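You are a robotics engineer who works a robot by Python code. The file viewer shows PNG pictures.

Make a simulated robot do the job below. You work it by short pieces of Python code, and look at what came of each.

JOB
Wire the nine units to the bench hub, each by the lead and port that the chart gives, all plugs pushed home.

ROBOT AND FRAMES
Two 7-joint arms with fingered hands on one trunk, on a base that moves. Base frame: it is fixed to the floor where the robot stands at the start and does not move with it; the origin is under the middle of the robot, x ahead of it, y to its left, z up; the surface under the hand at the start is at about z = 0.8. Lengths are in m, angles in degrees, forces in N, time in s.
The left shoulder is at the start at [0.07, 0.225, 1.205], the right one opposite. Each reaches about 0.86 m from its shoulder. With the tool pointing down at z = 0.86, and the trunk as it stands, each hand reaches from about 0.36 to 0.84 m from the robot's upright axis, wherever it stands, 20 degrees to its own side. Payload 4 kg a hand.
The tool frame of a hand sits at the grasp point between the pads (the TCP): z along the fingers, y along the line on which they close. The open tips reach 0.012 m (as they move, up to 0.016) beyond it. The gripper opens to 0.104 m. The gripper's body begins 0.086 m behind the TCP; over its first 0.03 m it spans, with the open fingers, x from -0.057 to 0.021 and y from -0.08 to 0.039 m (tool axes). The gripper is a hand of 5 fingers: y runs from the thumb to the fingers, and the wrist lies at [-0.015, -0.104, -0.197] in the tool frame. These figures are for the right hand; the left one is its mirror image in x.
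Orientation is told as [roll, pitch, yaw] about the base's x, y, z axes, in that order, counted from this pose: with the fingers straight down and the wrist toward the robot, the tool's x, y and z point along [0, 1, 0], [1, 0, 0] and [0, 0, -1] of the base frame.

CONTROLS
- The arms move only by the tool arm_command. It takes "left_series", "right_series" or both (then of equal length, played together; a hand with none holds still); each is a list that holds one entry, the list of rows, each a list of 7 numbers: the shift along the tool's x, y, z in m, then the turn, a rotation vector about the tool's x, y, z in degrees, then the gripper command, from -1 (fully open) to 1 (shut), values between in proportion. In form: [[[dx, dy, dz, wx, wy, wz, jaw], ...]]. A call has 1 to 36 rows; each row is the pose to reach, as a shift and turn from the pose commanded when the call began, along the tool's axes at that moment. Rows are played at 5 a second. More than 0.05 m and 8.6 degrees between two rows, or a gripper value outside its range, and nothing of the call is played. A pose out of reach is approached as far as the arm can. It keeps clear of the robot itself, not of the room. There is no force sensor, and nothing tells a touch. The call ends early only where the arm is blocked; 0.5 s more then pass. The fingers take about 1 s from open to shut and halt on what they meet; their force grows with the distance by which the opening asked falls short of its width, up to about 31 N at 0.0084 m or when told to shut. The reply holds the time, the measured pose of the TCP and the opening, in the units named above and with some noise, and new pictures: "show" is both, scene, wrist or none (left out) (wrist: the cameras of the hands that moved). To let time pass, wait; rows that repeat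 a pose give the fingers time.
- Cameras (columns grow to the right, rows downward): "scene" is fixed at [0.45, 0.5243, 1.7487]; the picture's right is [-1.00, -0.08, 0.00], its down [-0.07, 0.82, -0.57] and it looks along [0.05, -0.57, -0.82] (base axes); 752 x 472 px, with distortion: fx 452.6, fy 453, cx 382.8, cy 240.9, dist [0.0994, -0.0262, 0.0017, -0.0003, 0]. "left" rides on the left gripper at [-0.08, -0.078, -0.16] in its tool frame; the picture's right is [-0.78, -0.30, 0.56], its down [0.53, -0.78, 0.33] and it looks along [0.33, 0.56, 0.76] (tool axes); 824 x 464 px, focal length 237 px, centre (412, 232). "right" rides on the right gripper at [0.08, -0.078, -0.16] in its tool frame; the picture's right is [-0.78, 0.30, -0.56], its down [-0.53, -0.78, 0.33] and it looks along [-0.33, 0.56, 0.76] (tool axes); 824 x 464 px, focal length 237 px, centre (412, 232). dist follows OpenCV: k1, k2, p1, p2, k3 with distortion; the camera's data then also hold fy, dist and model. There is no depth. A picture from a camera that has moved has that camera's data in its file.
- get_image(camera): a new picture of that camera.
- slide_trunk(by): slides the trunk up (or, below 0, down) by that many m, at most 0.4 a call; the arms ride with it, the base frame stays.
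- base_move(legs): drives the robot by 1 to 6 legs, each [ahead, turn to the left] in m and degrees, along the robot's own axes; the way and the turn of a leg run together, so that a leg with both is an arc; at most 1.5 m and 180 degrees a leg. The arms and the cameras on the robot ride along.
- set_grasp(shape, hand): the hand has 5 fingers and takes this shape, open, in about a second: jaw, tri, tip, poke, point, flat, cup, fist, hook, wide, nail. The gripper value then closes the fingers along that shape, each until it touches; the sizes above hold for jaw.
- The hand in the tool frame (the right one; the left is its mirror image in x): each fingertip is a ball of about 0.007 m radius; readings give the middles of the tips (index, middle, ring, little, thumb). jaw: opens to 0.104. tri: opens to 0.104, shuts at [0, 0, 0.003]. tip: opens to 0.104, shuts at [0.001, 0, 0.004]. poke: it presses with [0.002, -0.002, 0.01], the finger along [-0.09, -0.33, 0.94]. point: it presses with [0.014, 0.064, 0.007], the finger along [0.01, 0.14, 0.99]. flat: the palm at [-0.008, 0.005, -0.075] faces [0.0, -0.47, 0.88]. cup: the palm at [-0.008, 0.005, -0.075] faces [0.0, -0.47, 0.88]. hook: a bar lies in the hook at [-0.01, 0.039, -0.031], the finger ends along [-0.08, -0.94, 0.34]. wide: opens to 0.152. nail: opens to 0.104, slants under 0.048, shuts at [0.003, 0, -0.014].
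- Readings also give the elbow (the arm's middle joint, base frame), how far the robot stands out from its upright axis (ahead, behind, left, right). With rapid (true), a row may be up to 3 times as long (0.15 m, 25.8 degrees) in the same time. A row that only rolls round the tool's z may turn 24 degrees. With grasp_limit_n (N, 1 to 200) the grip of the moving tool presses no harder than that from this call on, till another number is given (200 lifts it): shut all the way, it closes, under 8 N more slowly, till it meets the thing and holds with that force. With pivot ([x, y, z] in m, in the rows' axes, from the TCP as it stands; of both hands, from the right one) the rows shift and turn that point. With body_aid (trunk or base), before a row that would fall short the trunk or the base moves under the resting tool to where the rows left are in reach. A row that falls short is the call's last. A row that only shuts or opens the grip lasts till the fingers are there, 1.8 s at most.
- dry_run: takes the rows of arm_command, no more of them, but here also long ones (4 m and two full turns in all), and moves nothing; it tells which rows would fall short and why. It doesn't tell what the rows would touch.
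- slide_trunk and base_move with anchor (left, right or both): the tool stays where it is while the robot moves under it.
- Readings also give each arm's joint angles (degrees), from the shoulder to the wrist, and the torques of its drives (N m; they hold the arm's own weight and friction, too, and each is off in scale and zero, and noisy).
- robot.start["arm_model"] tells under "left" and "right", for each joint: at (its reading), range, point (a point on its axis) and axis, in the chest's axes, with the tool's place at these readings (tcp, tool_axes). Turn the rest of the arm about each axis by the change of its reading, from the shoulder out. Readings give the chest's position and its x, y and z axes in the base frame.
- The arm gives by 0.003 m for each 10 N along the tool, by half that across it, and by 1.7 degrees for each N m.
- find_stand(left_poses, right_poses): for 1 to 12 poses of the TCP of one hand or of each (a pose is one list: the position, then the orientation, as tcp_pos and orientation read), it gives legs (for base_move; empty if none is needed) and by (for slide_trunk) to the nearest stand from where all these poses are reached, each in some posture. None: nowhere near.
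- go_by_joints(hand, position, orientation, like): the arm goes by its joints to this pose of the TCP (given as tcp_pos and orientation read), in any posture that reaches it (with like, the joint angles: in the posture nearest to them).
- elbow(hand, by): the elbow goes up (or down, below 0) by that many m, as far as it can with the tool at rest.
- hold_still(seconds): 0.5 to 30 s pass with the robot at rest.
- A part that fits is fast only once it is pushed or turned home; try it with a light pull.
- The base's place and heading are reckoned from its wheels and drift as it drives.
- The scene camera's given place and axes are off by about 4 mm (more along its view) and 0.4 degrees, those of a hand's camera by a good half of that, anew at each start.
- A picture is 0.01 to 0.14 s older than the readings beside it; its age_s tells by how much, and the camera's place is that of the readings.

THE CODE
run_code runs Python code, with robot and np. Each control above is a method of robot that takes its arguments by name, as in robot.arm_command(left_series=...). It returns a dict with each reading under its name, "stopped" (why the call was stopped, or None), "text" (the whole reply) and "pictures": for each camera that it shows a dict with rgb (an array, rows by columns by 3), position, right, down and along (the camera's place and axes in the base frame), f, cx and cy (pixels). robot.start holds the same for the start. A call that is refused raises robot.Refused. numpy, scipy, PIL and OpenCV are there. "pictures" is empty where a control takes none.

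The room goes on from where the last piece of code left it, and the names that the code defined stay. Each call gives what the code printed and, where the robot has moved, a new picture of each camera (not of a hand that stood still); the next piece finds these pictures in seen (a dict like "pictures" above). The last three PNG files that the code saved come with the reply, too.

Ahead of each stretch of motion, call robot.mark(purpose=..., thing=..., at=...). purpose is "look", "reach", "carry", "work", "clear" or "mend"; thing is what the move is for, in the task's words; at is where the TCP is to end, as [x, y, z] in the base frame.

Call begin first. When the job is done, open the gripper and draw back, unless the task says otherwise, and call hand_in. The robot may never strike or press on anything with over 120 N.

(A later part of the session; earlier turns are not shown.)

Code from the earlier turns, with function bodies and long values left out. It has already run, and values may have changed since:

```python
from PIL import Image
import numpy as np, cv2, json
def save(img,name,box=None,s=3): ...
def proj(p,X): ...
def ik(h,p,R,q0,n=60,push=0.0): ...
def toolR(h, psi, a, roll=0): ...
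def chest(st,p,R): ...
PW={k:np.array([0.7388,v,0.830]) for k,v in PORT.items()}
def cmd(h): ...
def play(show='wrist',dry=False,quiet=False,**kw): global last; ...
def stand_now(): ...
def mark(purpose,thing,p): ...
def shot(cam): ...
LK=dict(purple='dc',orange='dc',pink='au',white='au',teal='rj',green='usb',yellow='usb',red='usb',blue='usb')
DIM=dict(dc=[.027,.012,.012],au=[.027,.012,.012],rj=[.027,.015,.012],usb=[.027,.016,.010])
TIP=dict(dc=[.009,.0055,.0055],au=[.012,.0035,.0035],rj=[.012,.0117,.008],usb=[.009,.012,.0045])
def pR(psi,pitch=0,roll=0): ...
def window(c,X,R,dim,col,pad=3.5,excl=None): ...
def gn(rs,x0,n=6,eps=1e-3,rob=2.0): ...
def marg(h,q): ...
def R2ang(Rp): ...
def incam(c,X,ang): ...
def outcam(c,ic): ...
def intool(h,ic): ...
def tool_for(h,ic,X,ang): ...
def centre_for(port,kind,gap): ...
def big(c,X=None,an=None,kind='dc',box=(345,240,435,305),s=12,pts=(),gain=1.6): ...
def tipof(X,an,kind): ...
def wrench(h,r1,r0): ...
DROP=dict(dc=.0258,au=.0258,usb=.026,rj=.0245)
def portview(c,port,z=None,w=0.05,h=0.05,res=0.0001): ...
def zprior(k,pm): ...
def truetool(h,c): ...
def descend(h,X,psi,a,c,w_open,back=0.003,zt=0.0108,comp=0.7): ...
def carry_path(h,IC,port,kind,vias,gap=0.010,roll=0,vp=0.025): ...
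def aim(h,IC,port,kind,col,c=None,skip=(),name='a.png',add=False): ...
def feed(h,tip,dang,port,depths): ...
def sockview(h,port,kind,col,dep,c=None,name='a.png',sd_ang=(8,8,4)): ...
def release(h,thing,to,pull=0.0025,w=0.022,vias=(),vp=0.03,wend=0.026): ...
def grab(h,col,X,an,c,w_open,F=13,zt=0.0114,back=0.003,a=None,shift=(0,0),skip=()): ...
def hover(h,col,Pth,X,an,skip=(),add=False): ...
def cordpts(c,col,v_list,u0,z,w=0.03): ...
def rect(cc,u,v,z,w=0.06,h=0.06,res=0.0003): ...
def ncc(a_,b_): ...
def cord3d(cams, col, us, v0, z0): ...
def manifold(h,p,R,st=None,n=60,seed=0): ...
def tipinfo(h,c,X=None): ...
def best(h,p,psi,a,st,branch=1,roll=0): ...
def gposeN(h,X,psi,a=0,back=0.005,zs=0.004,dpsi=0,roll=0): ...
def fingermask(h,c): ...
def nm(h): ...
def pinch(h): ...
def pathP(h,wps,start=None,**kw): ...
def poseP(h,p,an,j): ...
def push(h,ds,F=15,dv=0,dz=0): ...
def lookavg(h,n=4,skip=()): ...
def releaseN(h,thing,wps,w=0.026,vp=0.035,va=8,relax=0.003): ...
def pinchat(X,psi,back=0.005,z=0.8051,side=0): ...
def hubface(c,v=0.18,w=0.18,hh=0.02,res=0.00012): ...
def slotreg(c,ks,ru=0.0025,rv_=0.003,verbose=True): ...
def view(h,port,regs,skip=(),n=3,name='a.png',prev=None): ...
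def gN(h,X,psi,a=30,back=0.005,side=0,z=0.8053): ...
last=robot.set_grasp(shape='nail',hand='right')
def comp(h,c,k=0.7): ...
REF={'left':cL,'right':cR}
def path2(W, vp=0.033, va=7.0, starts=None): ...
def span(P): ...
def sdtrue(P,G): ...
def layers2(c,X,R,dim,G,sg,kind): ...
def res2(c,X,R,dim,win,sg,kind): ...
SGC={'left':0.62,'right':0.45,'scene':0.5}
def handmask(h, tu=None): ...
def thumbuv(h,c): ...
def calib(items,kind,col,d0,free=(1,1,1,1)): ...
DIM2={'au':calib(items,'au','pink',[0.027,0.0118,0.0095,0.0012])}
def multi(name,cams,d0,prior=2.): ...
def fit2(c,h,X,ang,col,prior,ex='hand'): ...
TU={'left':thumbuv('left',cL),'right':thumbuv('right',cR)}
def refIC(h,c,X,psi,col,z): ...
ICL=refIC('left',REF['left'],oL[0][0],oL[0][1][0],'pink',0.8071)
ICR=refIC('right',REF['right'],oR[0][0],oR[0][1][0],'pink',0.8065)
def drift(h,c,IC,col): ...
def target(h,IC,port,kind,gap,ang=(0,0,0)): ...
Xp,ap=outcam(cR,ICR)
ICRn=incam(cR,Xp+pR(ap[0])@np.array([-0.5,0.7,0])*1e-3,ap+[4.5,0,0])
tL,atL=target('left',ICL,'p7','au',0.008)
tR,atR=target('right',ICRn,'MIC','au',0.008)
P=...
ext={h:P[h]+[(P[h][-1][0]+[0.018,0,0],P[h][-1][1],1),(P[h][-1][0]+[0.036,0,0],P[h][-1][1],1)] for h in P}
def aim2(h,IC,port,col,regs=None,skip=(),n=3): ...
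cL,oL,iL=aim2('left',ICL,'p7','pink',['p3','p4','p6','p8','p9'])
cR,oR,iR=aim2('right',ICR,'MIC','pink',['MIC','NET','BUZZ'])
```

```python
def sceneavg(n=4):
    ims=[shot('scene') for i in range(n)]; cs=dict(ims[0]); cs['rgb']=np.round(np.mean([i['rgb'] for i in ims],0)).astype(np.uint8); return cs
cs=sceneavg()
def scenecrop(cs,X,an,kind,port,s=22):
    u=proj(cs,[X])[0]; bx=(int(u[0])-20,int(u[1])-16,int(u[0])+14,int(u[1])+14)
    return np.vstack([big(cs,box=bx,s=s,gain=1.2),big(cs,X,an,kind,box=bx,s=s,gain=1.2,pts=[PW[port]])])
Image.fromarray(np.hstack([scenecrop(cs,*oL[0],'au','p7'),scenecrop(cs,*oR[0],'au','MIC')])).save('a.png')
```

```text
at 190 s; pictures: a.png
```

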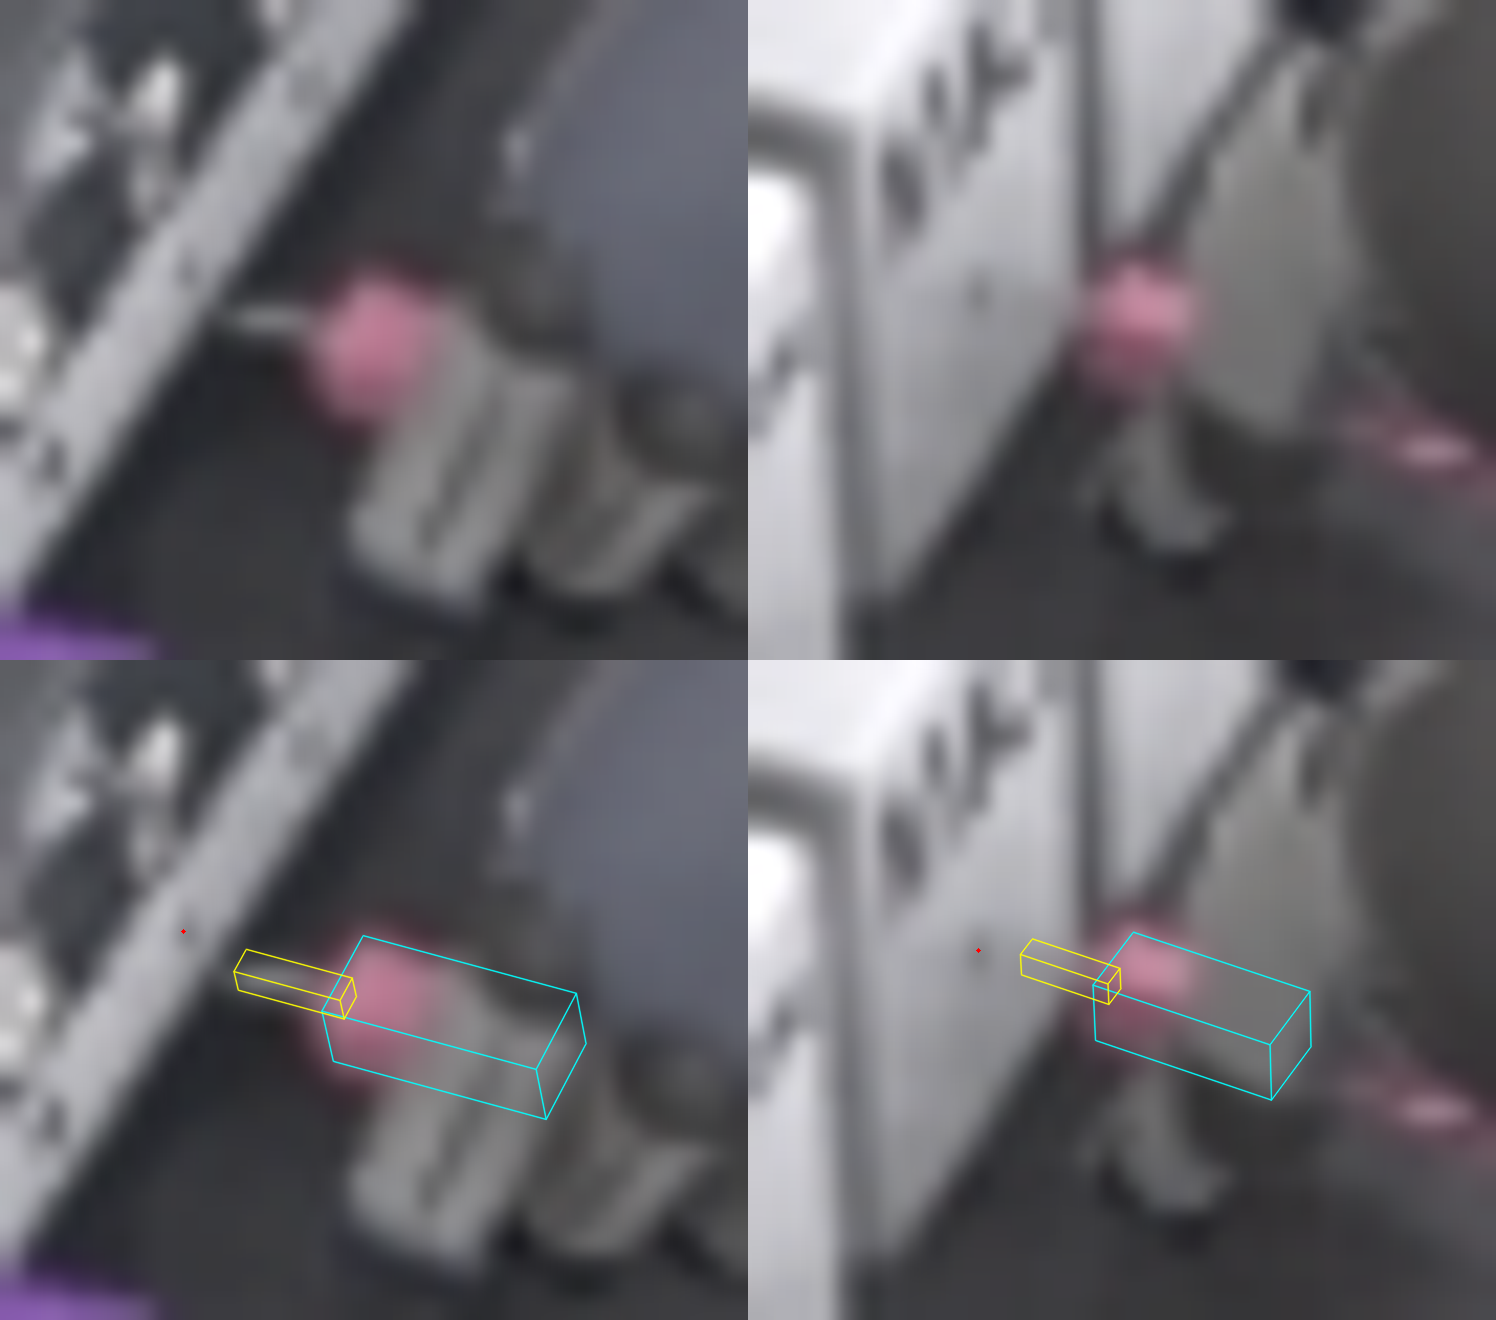

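```python
TQ0=last; mark('work','pink plugs into MIC and hub port 7',PW['MIC']-[0.013,0,0.012])
def setIC(h,c,port,kind,tip,ang):
    X=PW[port]+np.array(tip)*1e-3-pR(*ang)[:,0]*(DIM[kind][0]/2+TIP[kind][0]); return incam(c,X,np.array(ang,float))
TIP['au'][0]=0.015
ICL2=setIC('left',cL,'p7','au',(-7.5,2.1,0.3),(4.0,0.7,0)); ICR2=setIC('right',cR,'MIC','au',(-5.2,-0.5,1.5),(-2.2,2.3,0))
def feed2(h,port,tip,dang,depths): return feed(h,PW[port]+np.array(tip)*1e-3,dang,port,depths)
p0,R0=cmd('left')
PL=feed2('left','p7',(-7.5,2.1,0.3),(-2,-0.3,0),[-0.0055])+feed2('left','p7',(-7.5,2.1,0.3),(-4,-0.7,0),[-0.0035,-0.0025])
PR=feed2('right','MIC',(-5.2,-0.5,1.5),(2.2,-2.3,0),[-0.0045,-0.0032,-0.0025])
play(left=PL,right=PR)
cL,oL,iL=aim2('left',ICL2,'p7','pink',['p3','p4','p6','p8','p9']); cR,oR,iR=aim2('right',ICR2,'MIC','pink',['NET','BUZZ'])
Image.fromarray(np.hstack([iL,iR])).save('a.png')
```

```text
left t 190.7 stop None pos [0.7074 0.0511 0.8174] ang [ 1.3 29.2  1.8] err mm [ 0.7  0.4 -1.5] deg [-0.2 -0.1  0.2] open 0.0054
   q [68.4, -10.4, -102.0, 52.9, -137.1, 104.4, -5.0] tq [18.04, -2.37, 6.4, 2.38, -0.73, 0.84, -0.03] idx [ -4.5   9.2 -14.2] thumb [ -4.3 -13.4 -14.8] chest z 1.2047
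right t 190.7 stop None pos [ 0.7073 -0.3293  0.8157] ang [ 2.4 27.7 -1.7] err mm [-0.5  0.6 -2. ] deg [ 0.2 -0.2 -0.1] open 0.0064
   q [87.4, 41.7, -128.3, 85.9, -140.5, 67.5, -15.6] tq [15.63, 0.6, 7.82, -0.07, -1.01, 0.36, -0.08] idx [  3.2   9.  -13.5] thumb [  2.3 -13.4 -15.1] chest z 1.2047
slots {'p3': (np.float64(-0.3), np.float64(-0.3), 33), 'p4': (np.float64(-0.2), np.float64(-0.9), 39), 'p6': (np.float64(0.1), np.float64(0.3), 32), 'p8': (np.float64(0.1), np.float64(0.2), 35), 'p9': (np.float64(0.2), np.float64(0.1), 89)} -> [0.1 0.1 0. ]
left pred tip-port [-1.2  0.7 -2. ] [0.5 0.3 0.1] true-cmd [ 0.4  1.1 -2.1]
   shift [-0.2  0.2 -0. ] turn [ 1.  0. -0.] [0.2 0.  0. ] 0.047
   shift [ 0.1  0.5 -0.5] turn [-1.9  5.3 -0. ] [0.5 0.9 0. ] 0.042
   shift [ 0.1  0.6 -0.7] turn [-1.7  5.  -1. ] [0.5 0.9 0.9] 0.041
   tip-port [-1.4  1.4 -2. ] [1.5 0.3 0.1]
   tip-port [-1.3  0.3  0.1] [-1.3  5.6  0.1]
slots {'NET': (np.float64(-0.8), np.float64(-0.2), 84), 'BUZZ': (np.float64(-0.8), np.float64(-0.0), 81)} -> [-0.8 -0.   0. ]
right pred tip-port [-3.2 -0.7 -0.6] [0.  0.3 0.2] true-cmd [ 0.7 -0.8 -0.6]
   shift [-0.  -0.1 -0. ] turn [-0.  0.  0.] [0.2 0.  0. ] 0.097
   shift [ 0.3 -0.9 -1.5] turn [3.5 7.1 0. ] [0.3 0.6 0. ] 0.086
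   shift [ 0.4 -1.4 -2.6] turn [3.4 6.7 5.5] [0.4 0.6 0.6] 0.08
   tip-port [-3.2 -0.8 -0.6] [-0.   0.3  0.2]
   tip-port [-3.1  0.2  1.4] [3.5 7.4 0.2]
at 191 s; pictures: scene, left, a.png
```

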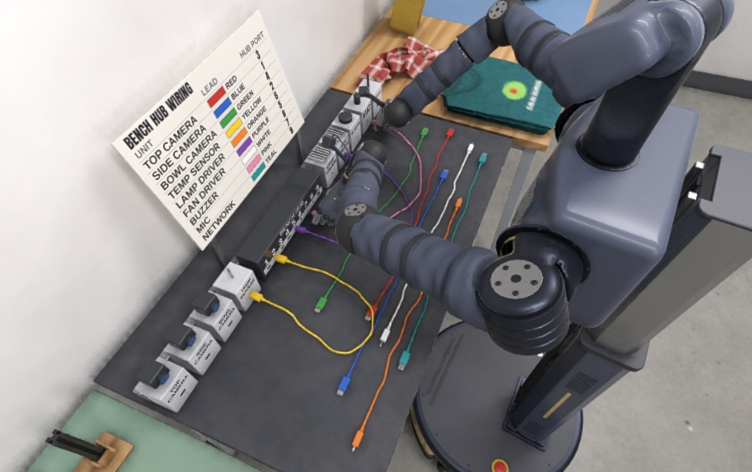

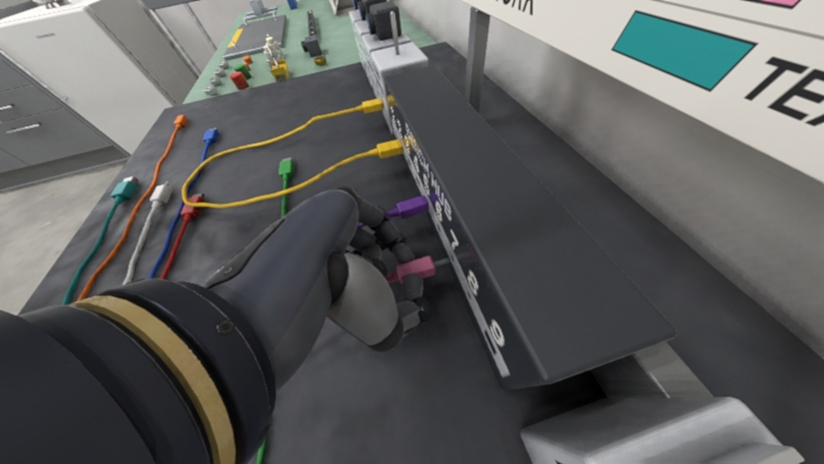

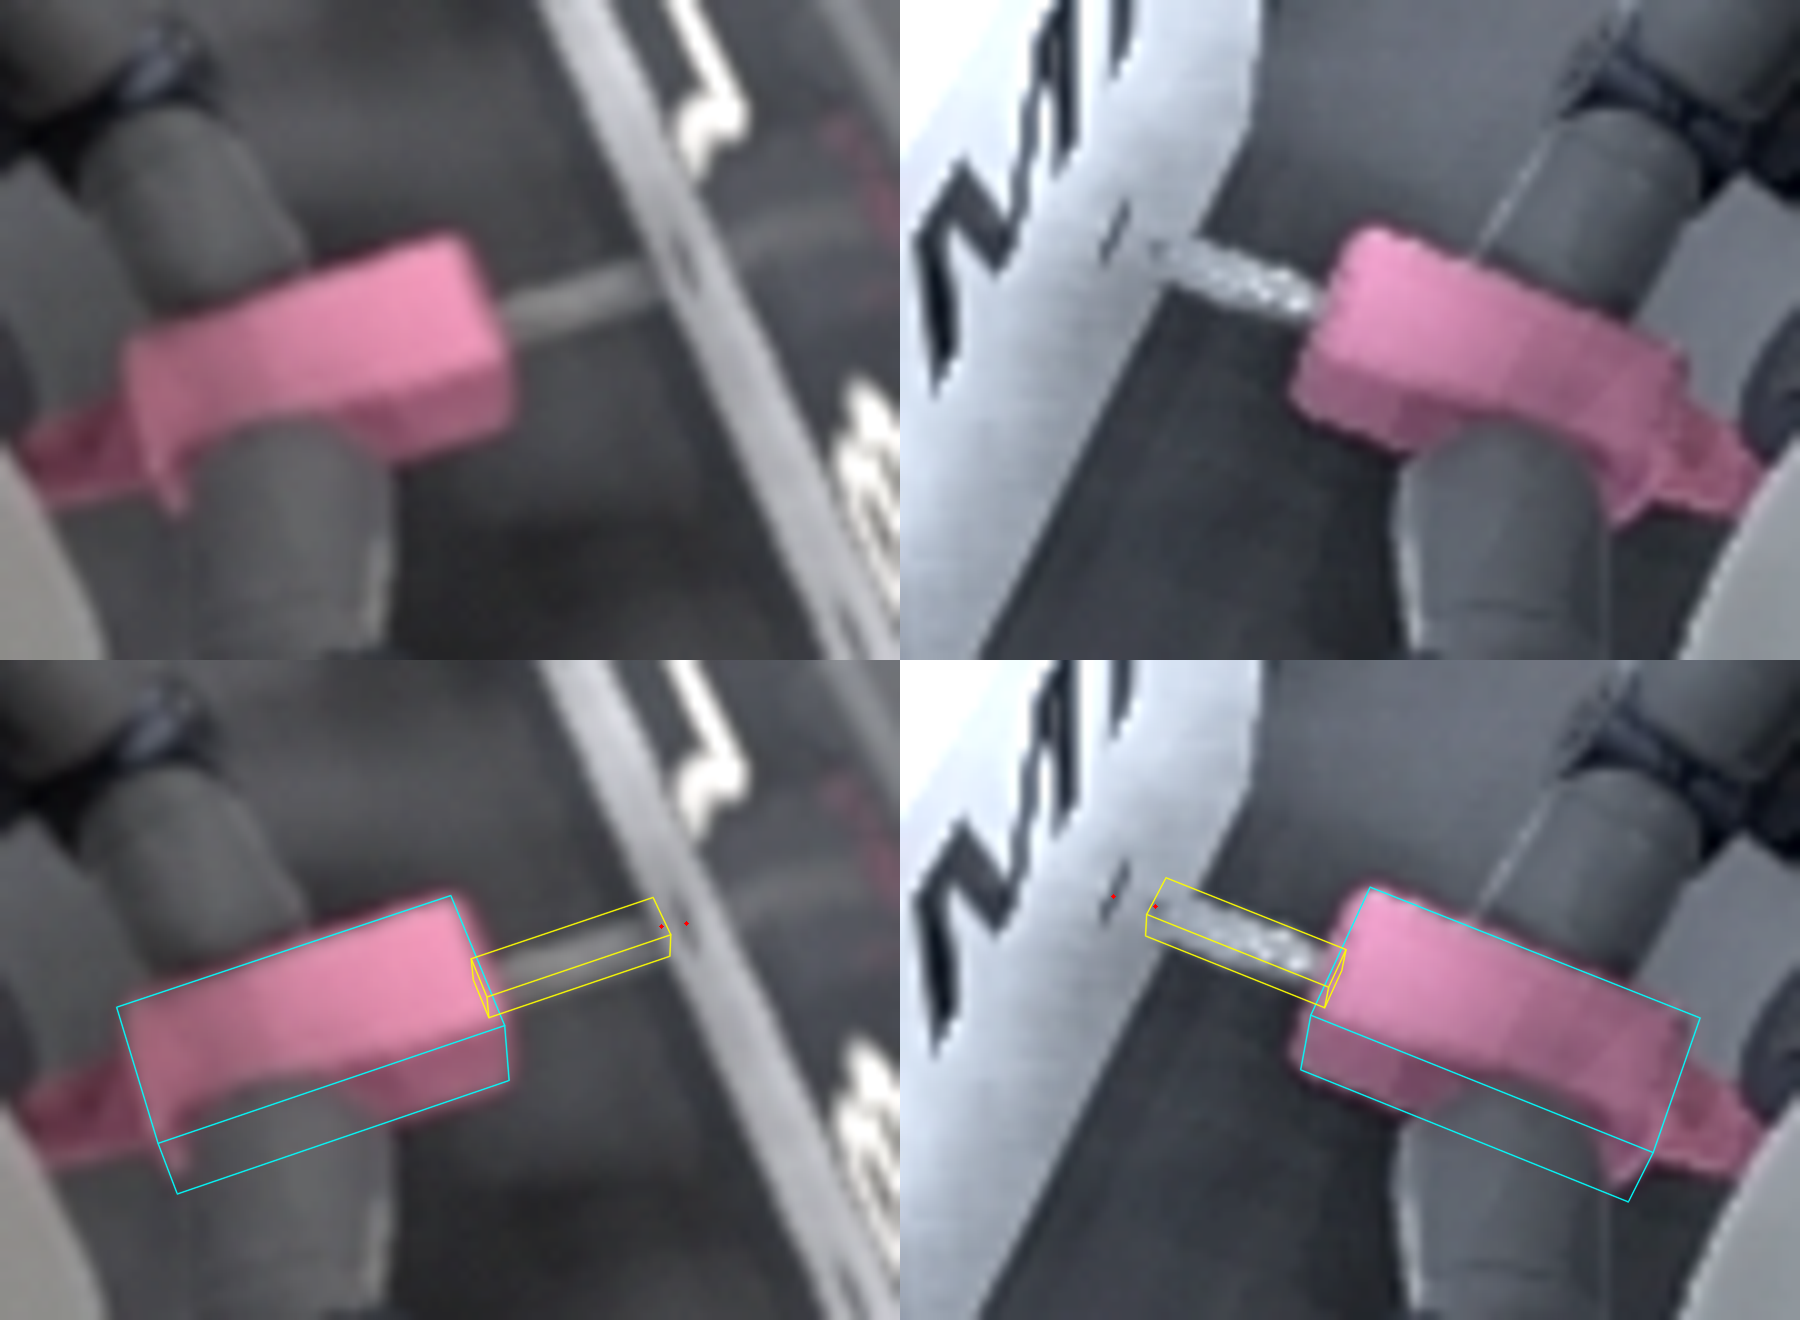

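```python
TQ0=last
PL=feed2('left','p7',(-1.4,1.3,-1.7),(-0.7,0,0),[-0.0018,-0.0005,0.002,0.0055]); PR=feed2('right','MIC',(-3.2,-0.7,-0.4),(0,0,0),[-0.002,-0.0005,0.002,0.0055])
play(left=PL,right=PR)
def view2(hp,prev=None,n=3):
    ims=[]; cs_={}
    for h,port,regs in hp:
        c=lookavg(h,n,skip=tuple(PW))
        if regs: c=slotreg(c,regs,verbose=False)
        print(h,'force',wrench(h,last,TQ0)[0],'true-cmd',np.round((truetool(h,c)[0]-cmd(h)[0])*1e3,1)); ims.append(portview(c,port,z=PW[port][2]+0.004,w=0.05,h=0.06)); cs_[h]=c
    pv=np.hstack(ims); save(pv if prev is None else np.vstack([prev,pv]),'a.png',s=1.5 if prev is None else 1.25); return cs_,pv
CS,pv=view2([('left','p7',['p3','p4','p6','p8','p9']),('right','MIC',['NET','BUZZ'])])
```

```text
left t 192.0 stop None pos [0.7122 0.0495 0.821 ] ang [ 0.5 29.2  1.8] err mm [-1.4 -0.2  0.4] deg [-0.2 -0.1  0.1] open 0.0058
   q [68.9, -10.8, -102.2, 51.7, -137.1, 103.5, -6.3] tq [18.07, -2.79, 5.84, 3.11, -1.03, 0.53, 0.02] idx [ -4.5   9.2 -14.2] thumb [ -4.3 -13.4 -14.8] chest z 1.2058
right t 192.0 stop None pos [ 0.7132 -0.3299  0.818 ] ang [ 2.2 27.6 -1.7] err mm [-3.3 -0.8 -0.1] deg [ 0.2 -0.1 -0.3] open 0.0066
   q [87.1, 40.8, -128.0, 84.2, -139.6, 67.2, -16.4] tq [17.29, -1.68, 10.66, -1.02, -2.3, -0.21, 0.1] idx [  3.1  10.3 -13.2] thumb [  1.1 -12.3 -16.1] chest z 1.2058
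left force [-0.9  1.4 -0.2] true-cmd [-1.3 -0.1 -0. ]
right force [-6.6 -0.8 -1.1] true-cmd [-2.5 -1.1 -0.7]
at 192 s; pictures: scene, right, left, a.png
```

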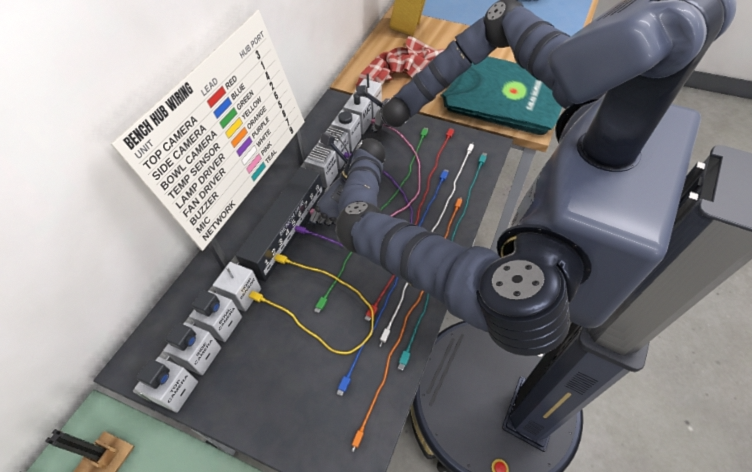

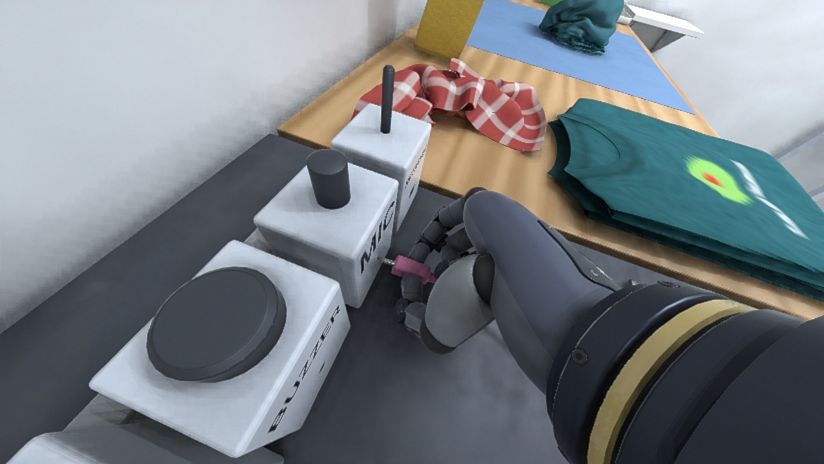

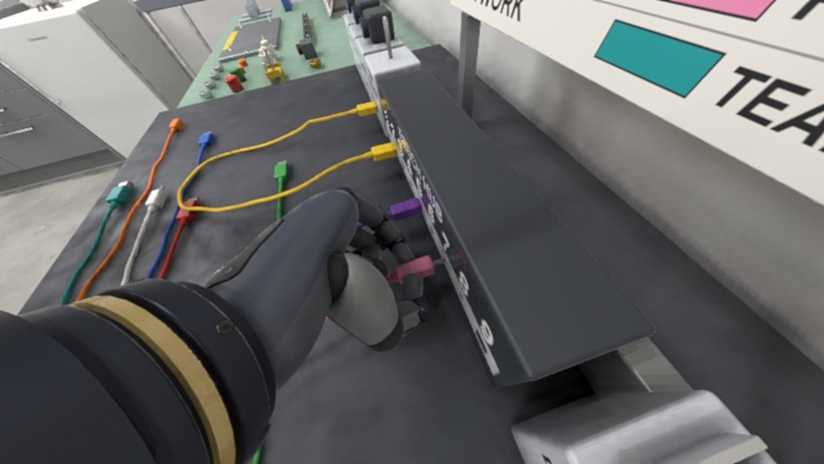

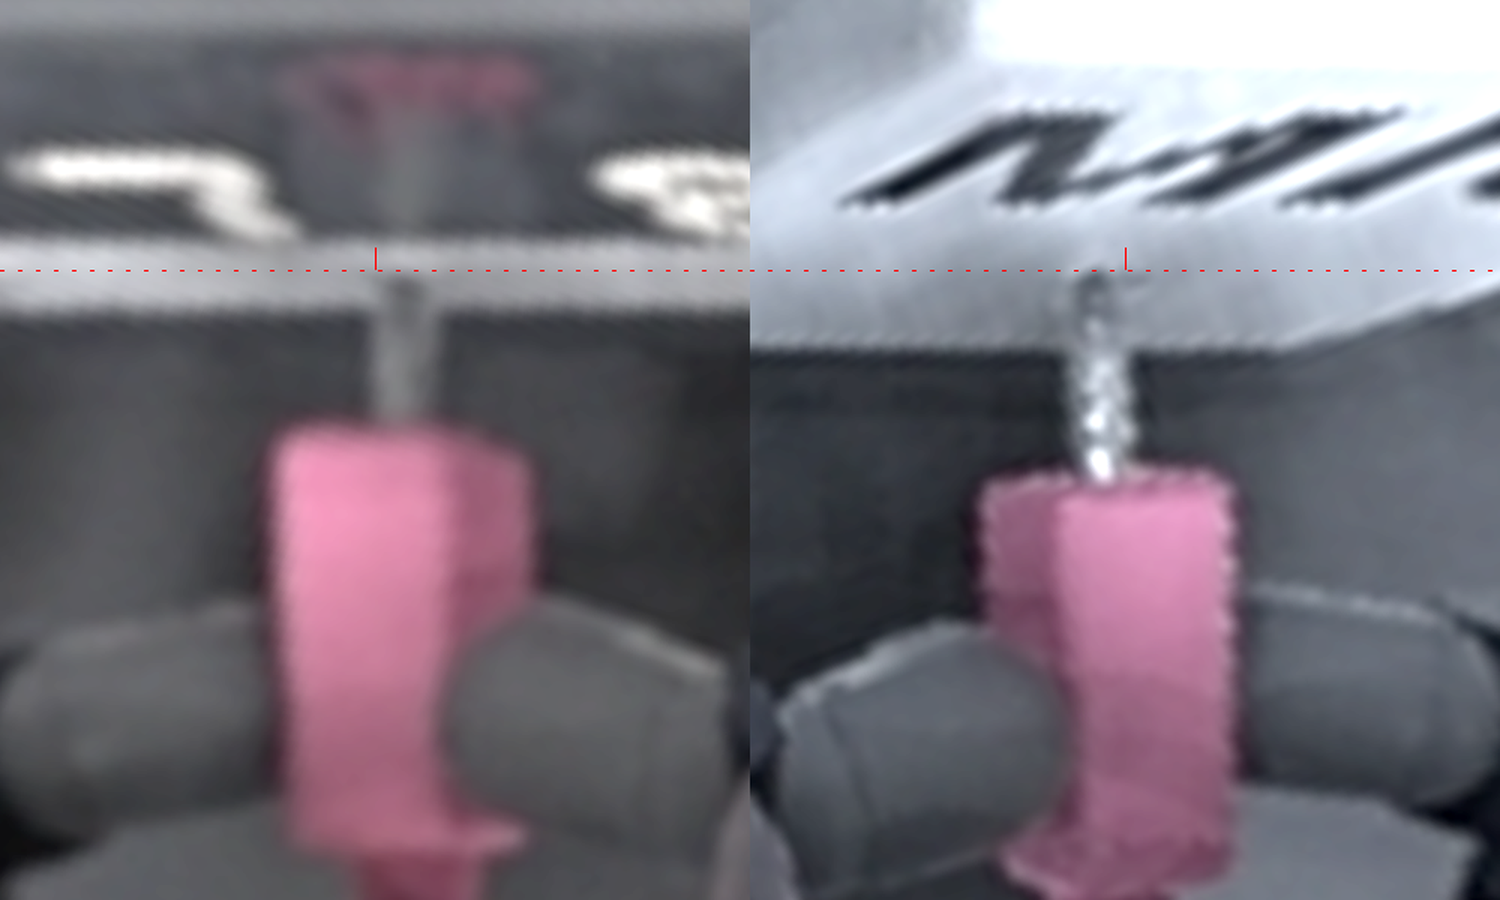

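```python
c=CS['right']; TU['right']=thumbuv('right',c); o=drift('right',c,ICR2,'pink')
for X_,an_ in o[:2]: print('   tip-port',np.round((tipof(X_,an_,'au')-PW['MIC'])*1e3,1),np.round(an_,1))
cs=sceneavg(3)
a_=big(c,box=(368,245,404,275),s=22,gain=1.15); b_=scenecrop(cs,*o[0],'au','MIC')
Image.fromarray(np.hstack([np.vstack([a_,big(c,*o[0],'au',box=(368,245,404,275),s=22,gain=1.15,pts=[PW['MIC']])]),b_])).save('a.png')
```

```text
shift [-1.7 -0.5 -0. ] turn [0.7 0.  0. ] [0.2 0.  0. ] 0.071
   shift [-1.3 -1.  -1. ] turn [5.1 8.2 0. ] [0.4 0.6 0. ] 0.057
   shift [-1.3 -1.1 -1.2] turn [5.1 8.1 1.1] [0.4 0.6 0.8] 0.057
   tip-port [ 0.5 -0.5 -0.3] [0.5 0.3 0.2]
   tip-port [0.5 1.1 2.8] [4.9 8.6 0.2]
at 192 s; pictures: a.png
```

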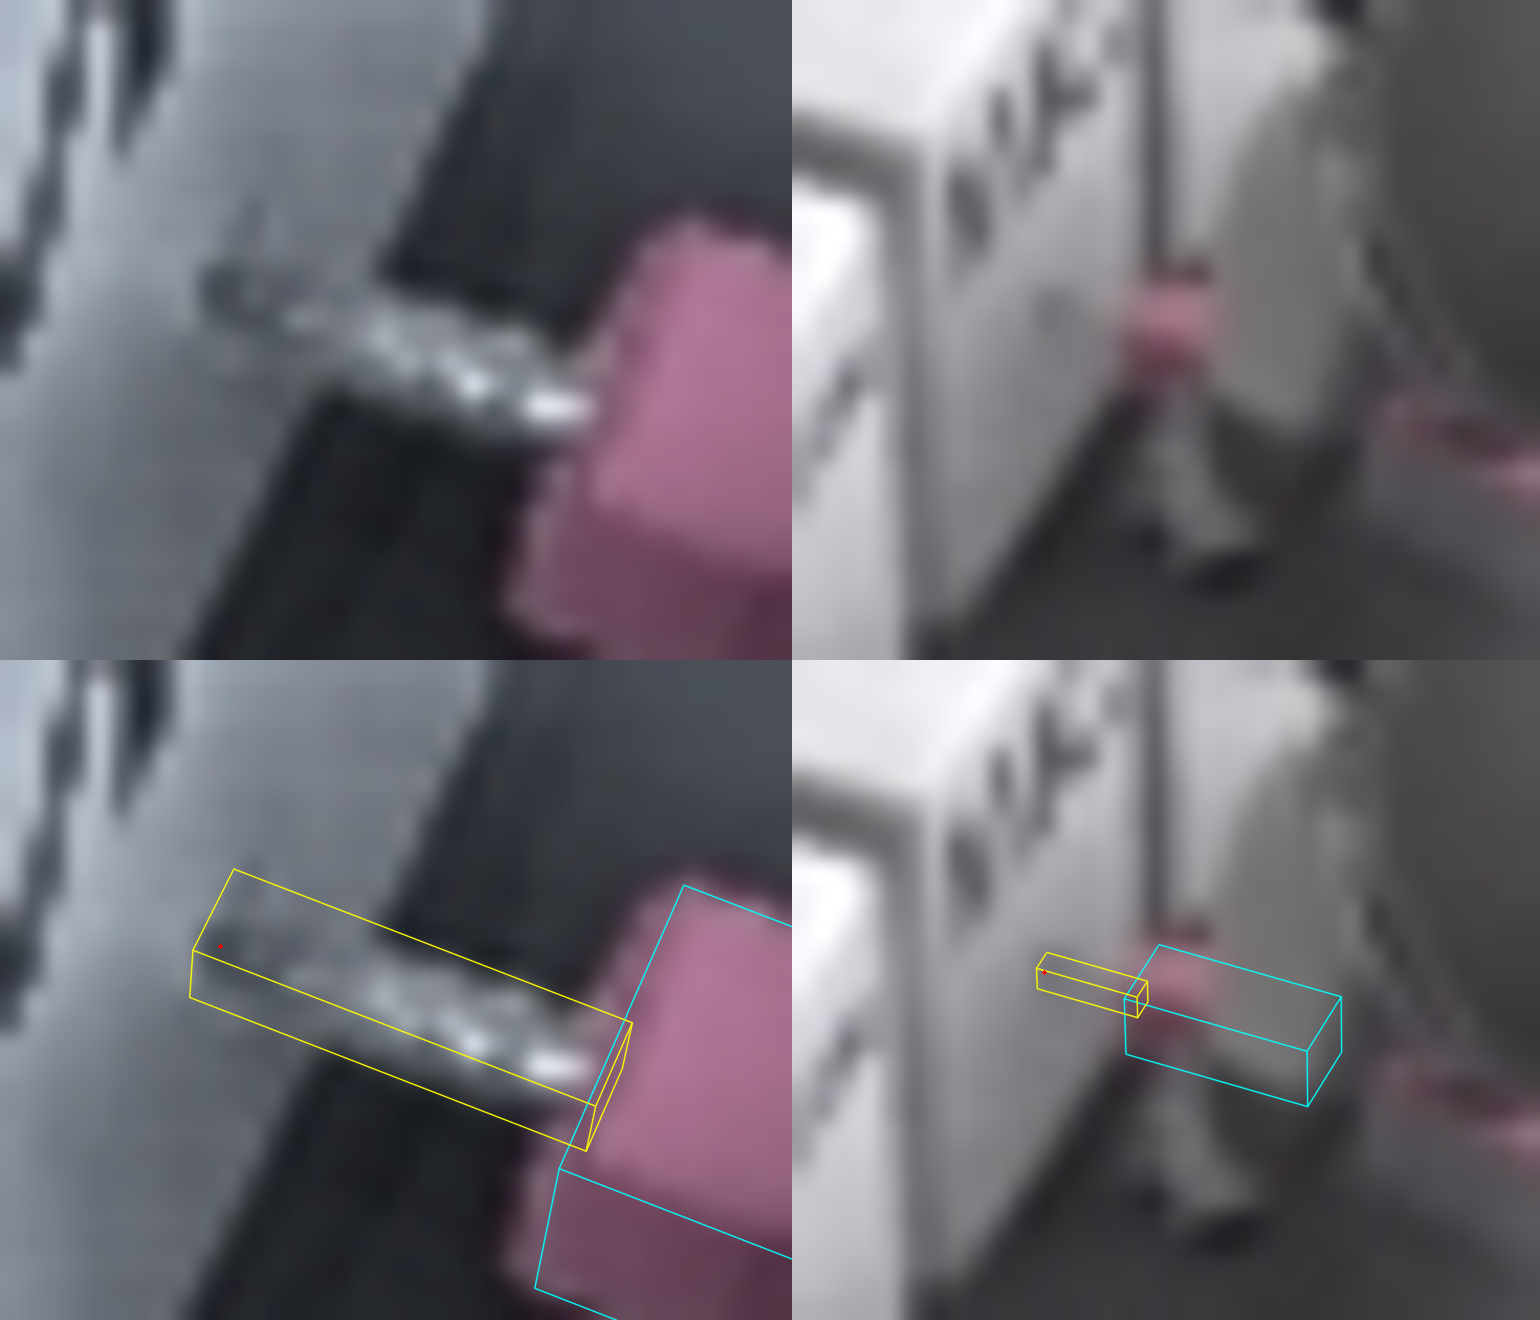

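```python
c=CS['left']; TU['left']=thumbuv('left',c); o=drift('left',c,ICL2,'pink')
for X_,an_ in o[:2]: print('   tip-port',np.round((tipof(X_,an_,'au')-PW['p7'])*1e3,1),np.round(an_,1))
# right: commanded tip is about 4.5 mm ahead of the real one (arm and finger give)
PR=feed2('right','MIC',(4.7,1.0,2.6),(0,0,0),[-0.002])
PR=[(cmd('right')[0]-[0.0065,0,0],cmd('right')[1],1)]+feed2('right','MIC',(4.7,1.0,2.6),(-1.5,-1.5,0),[-0.002])+feed2('right','MIC',(4.7,1.0,2.6),(-3,-3,0),[-0.0015,0.0015,0.005])
play(right=PR)
CS,pv=view2([('left','p7',['p3','p4','p6','p8','p9']),('right','MIC',['NET','BUZZ'])])
o=drift('right',CS['right'],ICR2,'pink')
for X_,an_ in o[:2]: print('   tip-port',np.round((tipof(X_,an_,'au')-PW['MIC'])*1e3,1),np.round(an_,1))
```

```text
shift [-0.6  0.4 -0. ] turn [ 3.  0. -0.] [0.2 0.  0. ] 0.056
   shift [-0.2  1.1 -1.1] turn [-2.1  9.6 -0. ] [0.5 0.8 0. ] 0.048
   shift [-0.1  1.8 -2.6] turn [ 0.   5.5 -3.7] [0.5 0.9 1. ] 0.046
   tip-port [ 3.3 -0.1  1.8] [2.6 0.3 0.1]
   tip-port [ 3.3 -2.   5.4] [-2.5  9.9  0.1]
right t 193.5 stop None pos [ 0.7154 -0.328   0.8171] ang [-0.3 24.5 -1.8] err mm [-0.6  0.7  0.2] deg [-0.  -0.   0.1] open 0.0071
   q [86.9, 38.8, -126.8, 81.2, -134.2, 69.3, -19.6] tq [16.8, -0.86, 9.57, -1.17, -1.58, 0.06, 0.07] idx [  3.8   9.7 -13.5] thumb [  3.  -13.  -16.1] chest z 1.2058
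left force [-1.1  0.8  0.6] true-cmd [-0.7 -0.5  1.3]
right force [-4.1  0.1 -0.6] true-cmd [-0.3 -0.2 -0.8]
   shift [-0.6 -0.8 -0. ] turn [-0.5  0.   0. ] [0.2 0.  0. ] 0.081
   shift [-0.4 -1.5 -1.2] turn [2.5 5.9 0. ] [0.4 0.7 0. ] 0.07
   shift [-0.4 -2.2 -2.8] turn [2.5 5.9 6.6] [0.4 0.8 0.9] 0.065
   tip-port [ 4.  -1.4 -3.1] [-3.5 -2.7  0.1]
   tip-port [ 4.2 -0.6 -1.4] [-0.6  3.1  0.1]
at 193 s; pictures: scene, right, a.png
```

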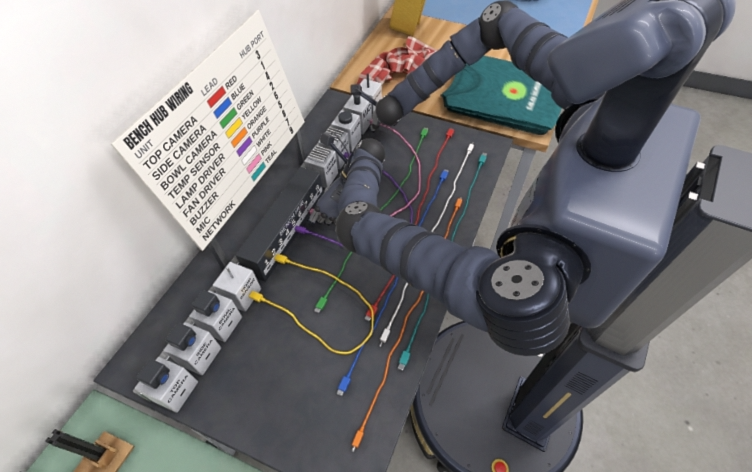

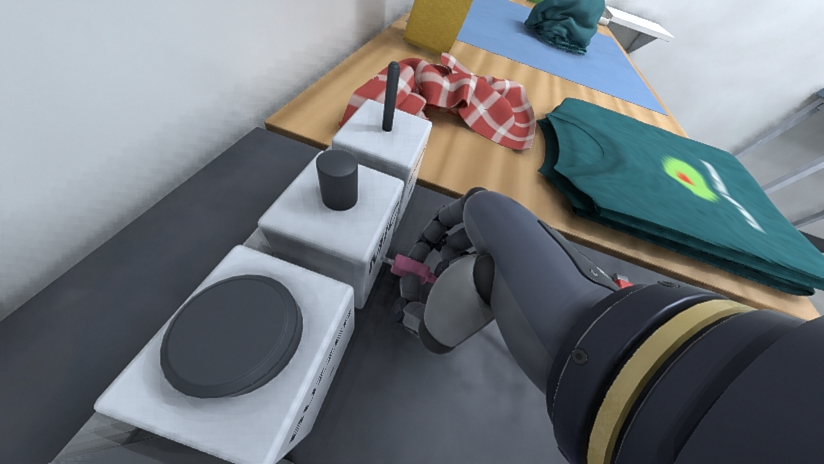

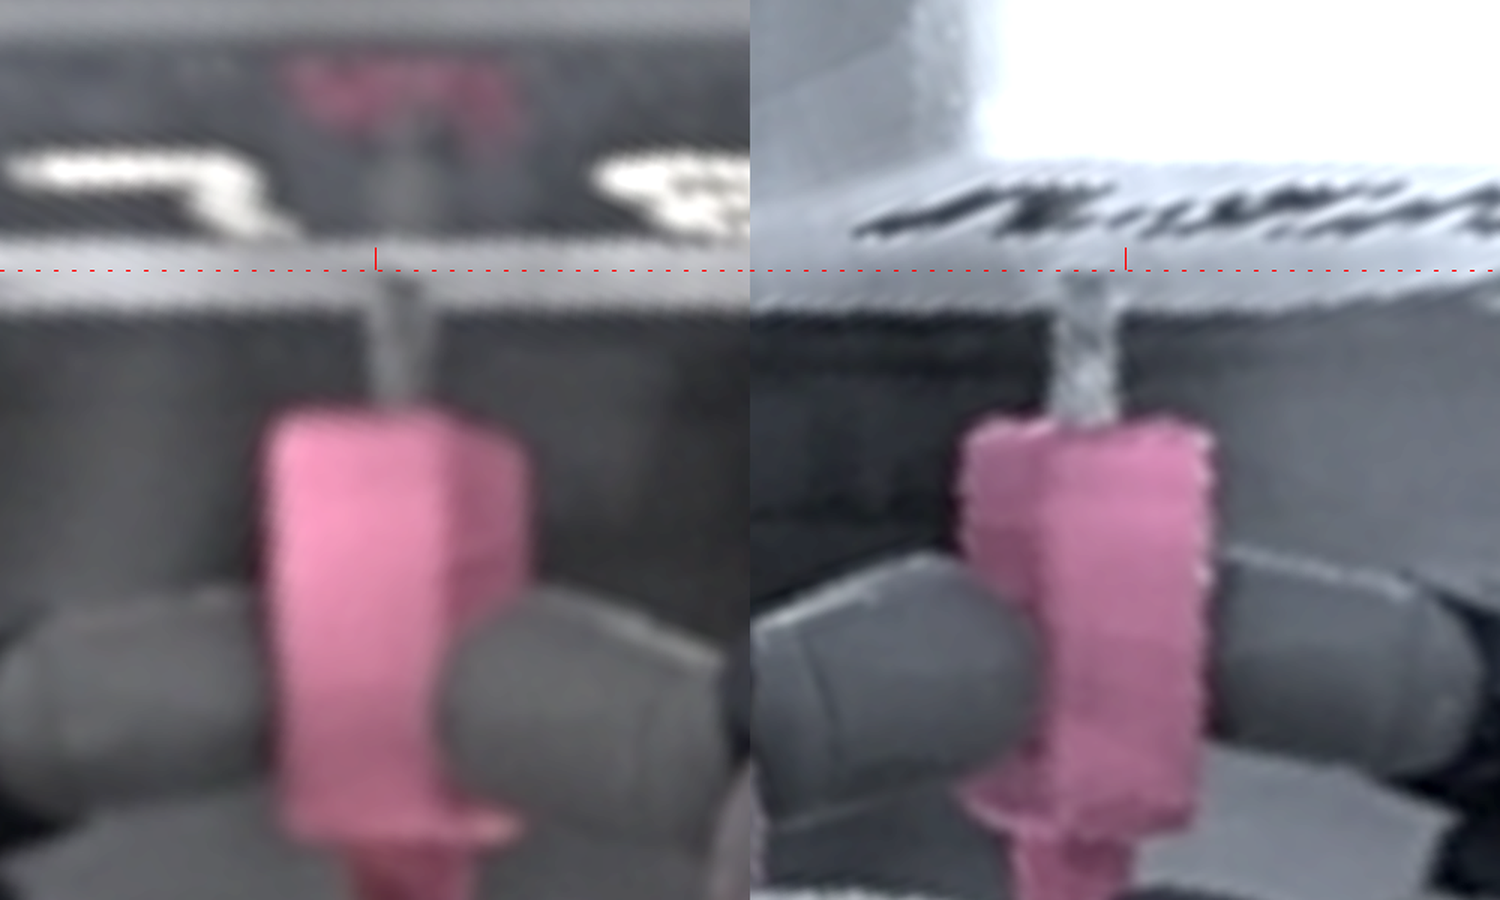

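```python
def push2(spec,F=22):
    S={}
    for h,(ds,dv,dz) in spec.items():
        p0,R0=cmd(h); n=len(ds); S[h]=[(p0+[d_,dv*min(1,(i+1)/max(1,n-1)),dz*min(1,(i+1)/max(1,n-1))],R0,1) for i,d_ in enumerate(ds)]
    return play(**S,grasp_limit_n=F)
push2({'left':([0.004,0.009,0.014],0.0003,0.0015),'right':([0.004,0.008,0.013],0,0.003)})
CS,pv=view2([('left','p7',[]),('right','MIC',[])],prev=pv)
```

```text
left t 194.6 stop None pos [0.7244 0.0499 0.8238] ang [ 0.6 29.2  1.7] err mm [-3.2 -0.1  1.7] deg [-0.3 -0.1  0.2] open 0.0051
   q [69.3, -12.0, -102.2, 47.6, -137.0, 101.5, -8.5] tq [20.02, -1.84, 5.41, 2.33, -1.36, 0.26, -0.08] idx [ -4.3   9.8 -12.4] thumb [ -1.6 -13.5 -15.9] chest z 1.2041
right t 194.6 stop None pos [ 0.7217 -0.3301  0.8182] ang [-0.8 24.5 -1.8] err mm [-7.3 -1.3 -1.7] deg [-0.  -0.  -0.4] open 0.006
   q [86.6, 37.7, -126.3, 78.7, -133.0, 68.7, -21.2] tq [22.34, -3.09, 13.49, -2.9, -4.27, -0.8, 0.26] idx [  2.9  10.2 -12.8] thumb [  0.  -11.2 -16. ] chest z 1.2041
left force [-3.6  1.2  0.6] true-cmd [-2.8  0.2  2.5]
right force [-14.   -0.3  -5.6] true-cmd [-6.2 -3.  -1.8]
at 195 s; pictures: scene, right, left, a.png
```

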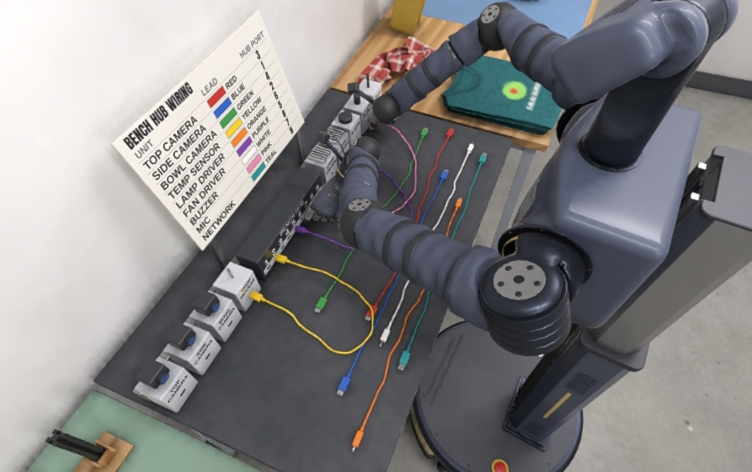

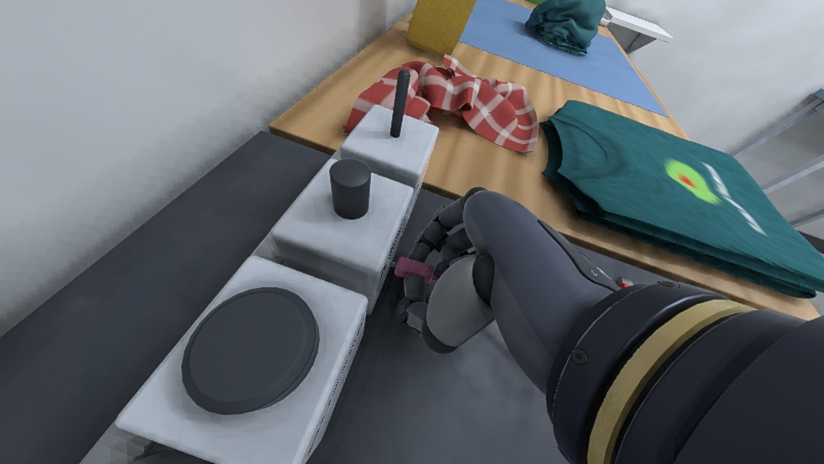

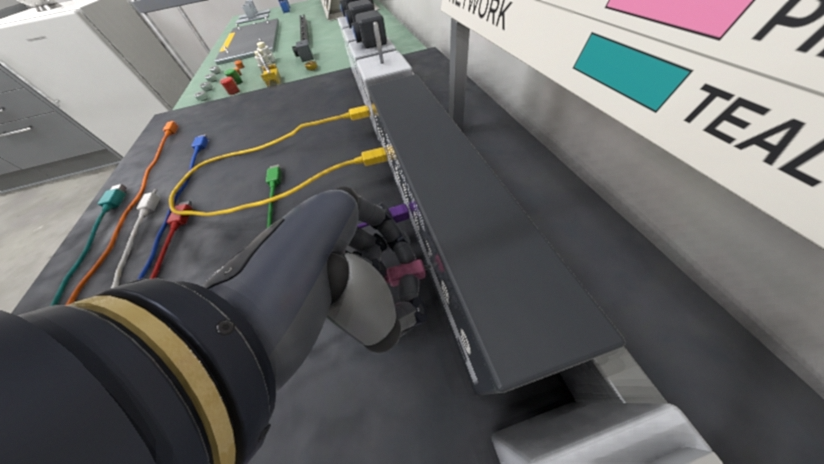

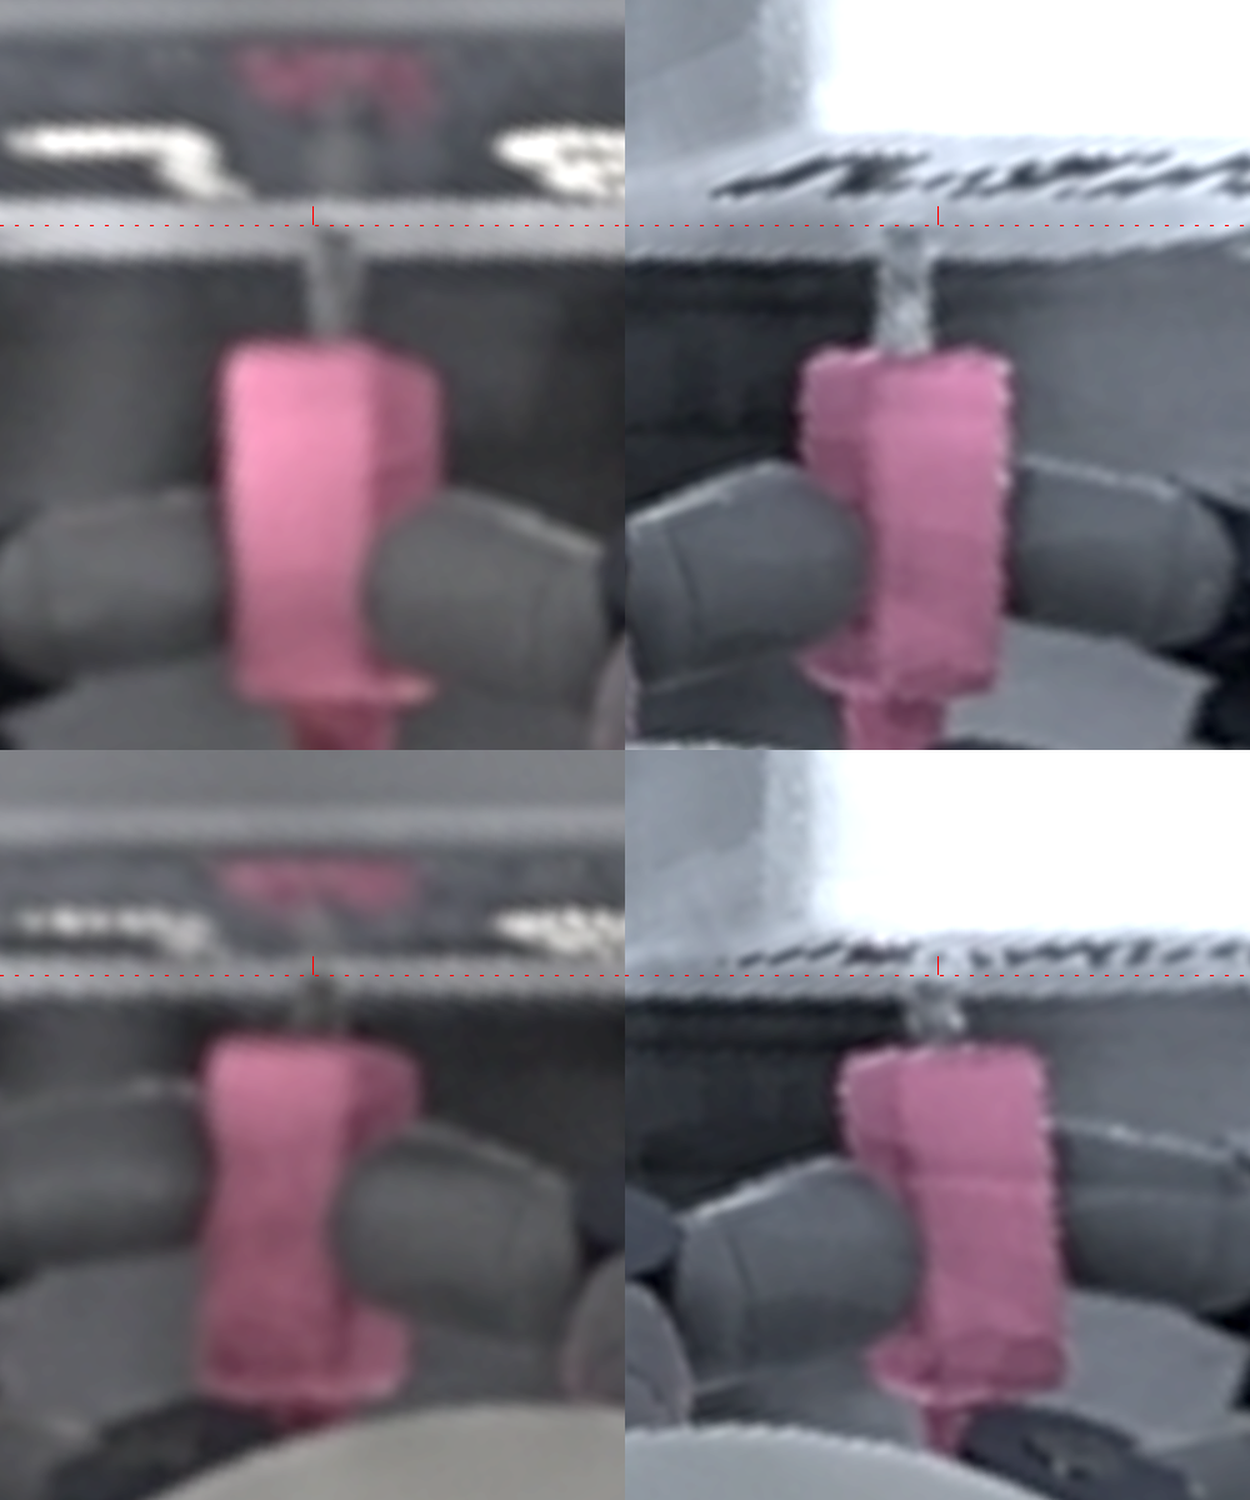

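```python
push2({'left':([-0.0005,0.001,0.004],-0.0003,-0.0035),'right':([-0.001,0.0,0.003],0.002,-0.003)},F=24)
CS,pv=view2([('left','p7',[]),('right','MIC',[])],prev=pv)
```

```text
left t 195.6 stop None pos [0.7266 0.0487 0.8216] ang [ 0.4 29.3  1.7] err mm [-5.  -1.1  3. ] deg [-0.3 -0.2  0. ] open 0.0054
   q [69.0, -12.5, -102.5, 45.9, -137.1, 100.4, -9.4] tq [21.18, -0.03, 4.69, -0.66, -1.89, -0.38, 0.17] idx [ -2.9   9.6 -13.6] thumb [ -1.6 -13.5 -15.2] chest z 1.2053
right t 195.6 stop None pos [ 0.7231 -0.3298  0.8165] ang [-0.8 24.6 -1.8] err mm [-8.9 -3.1 -0.4] deg [-0.  -0.1 -0.4] open 0.006
   q [86.1, 37.2, -126.2, 77.8, -133.0, 68.6, -21.1] tq [21.86, -4.8, 14.26, -2.63, -4.0, -1.39, 0.16] idx [  2.9  10.2 -12.8] thumb [  0.  -10.5 -17. ] chest z 1.2053
left force [-11.4  -0.5   4.5] true-cmd [-5.2 -1.3  3.7]
right force [-15.4  -2.1  -3.6] true-cmd [-7.6 -3.3 -0.3]
at 196 s; pictures: scene, a.png
```

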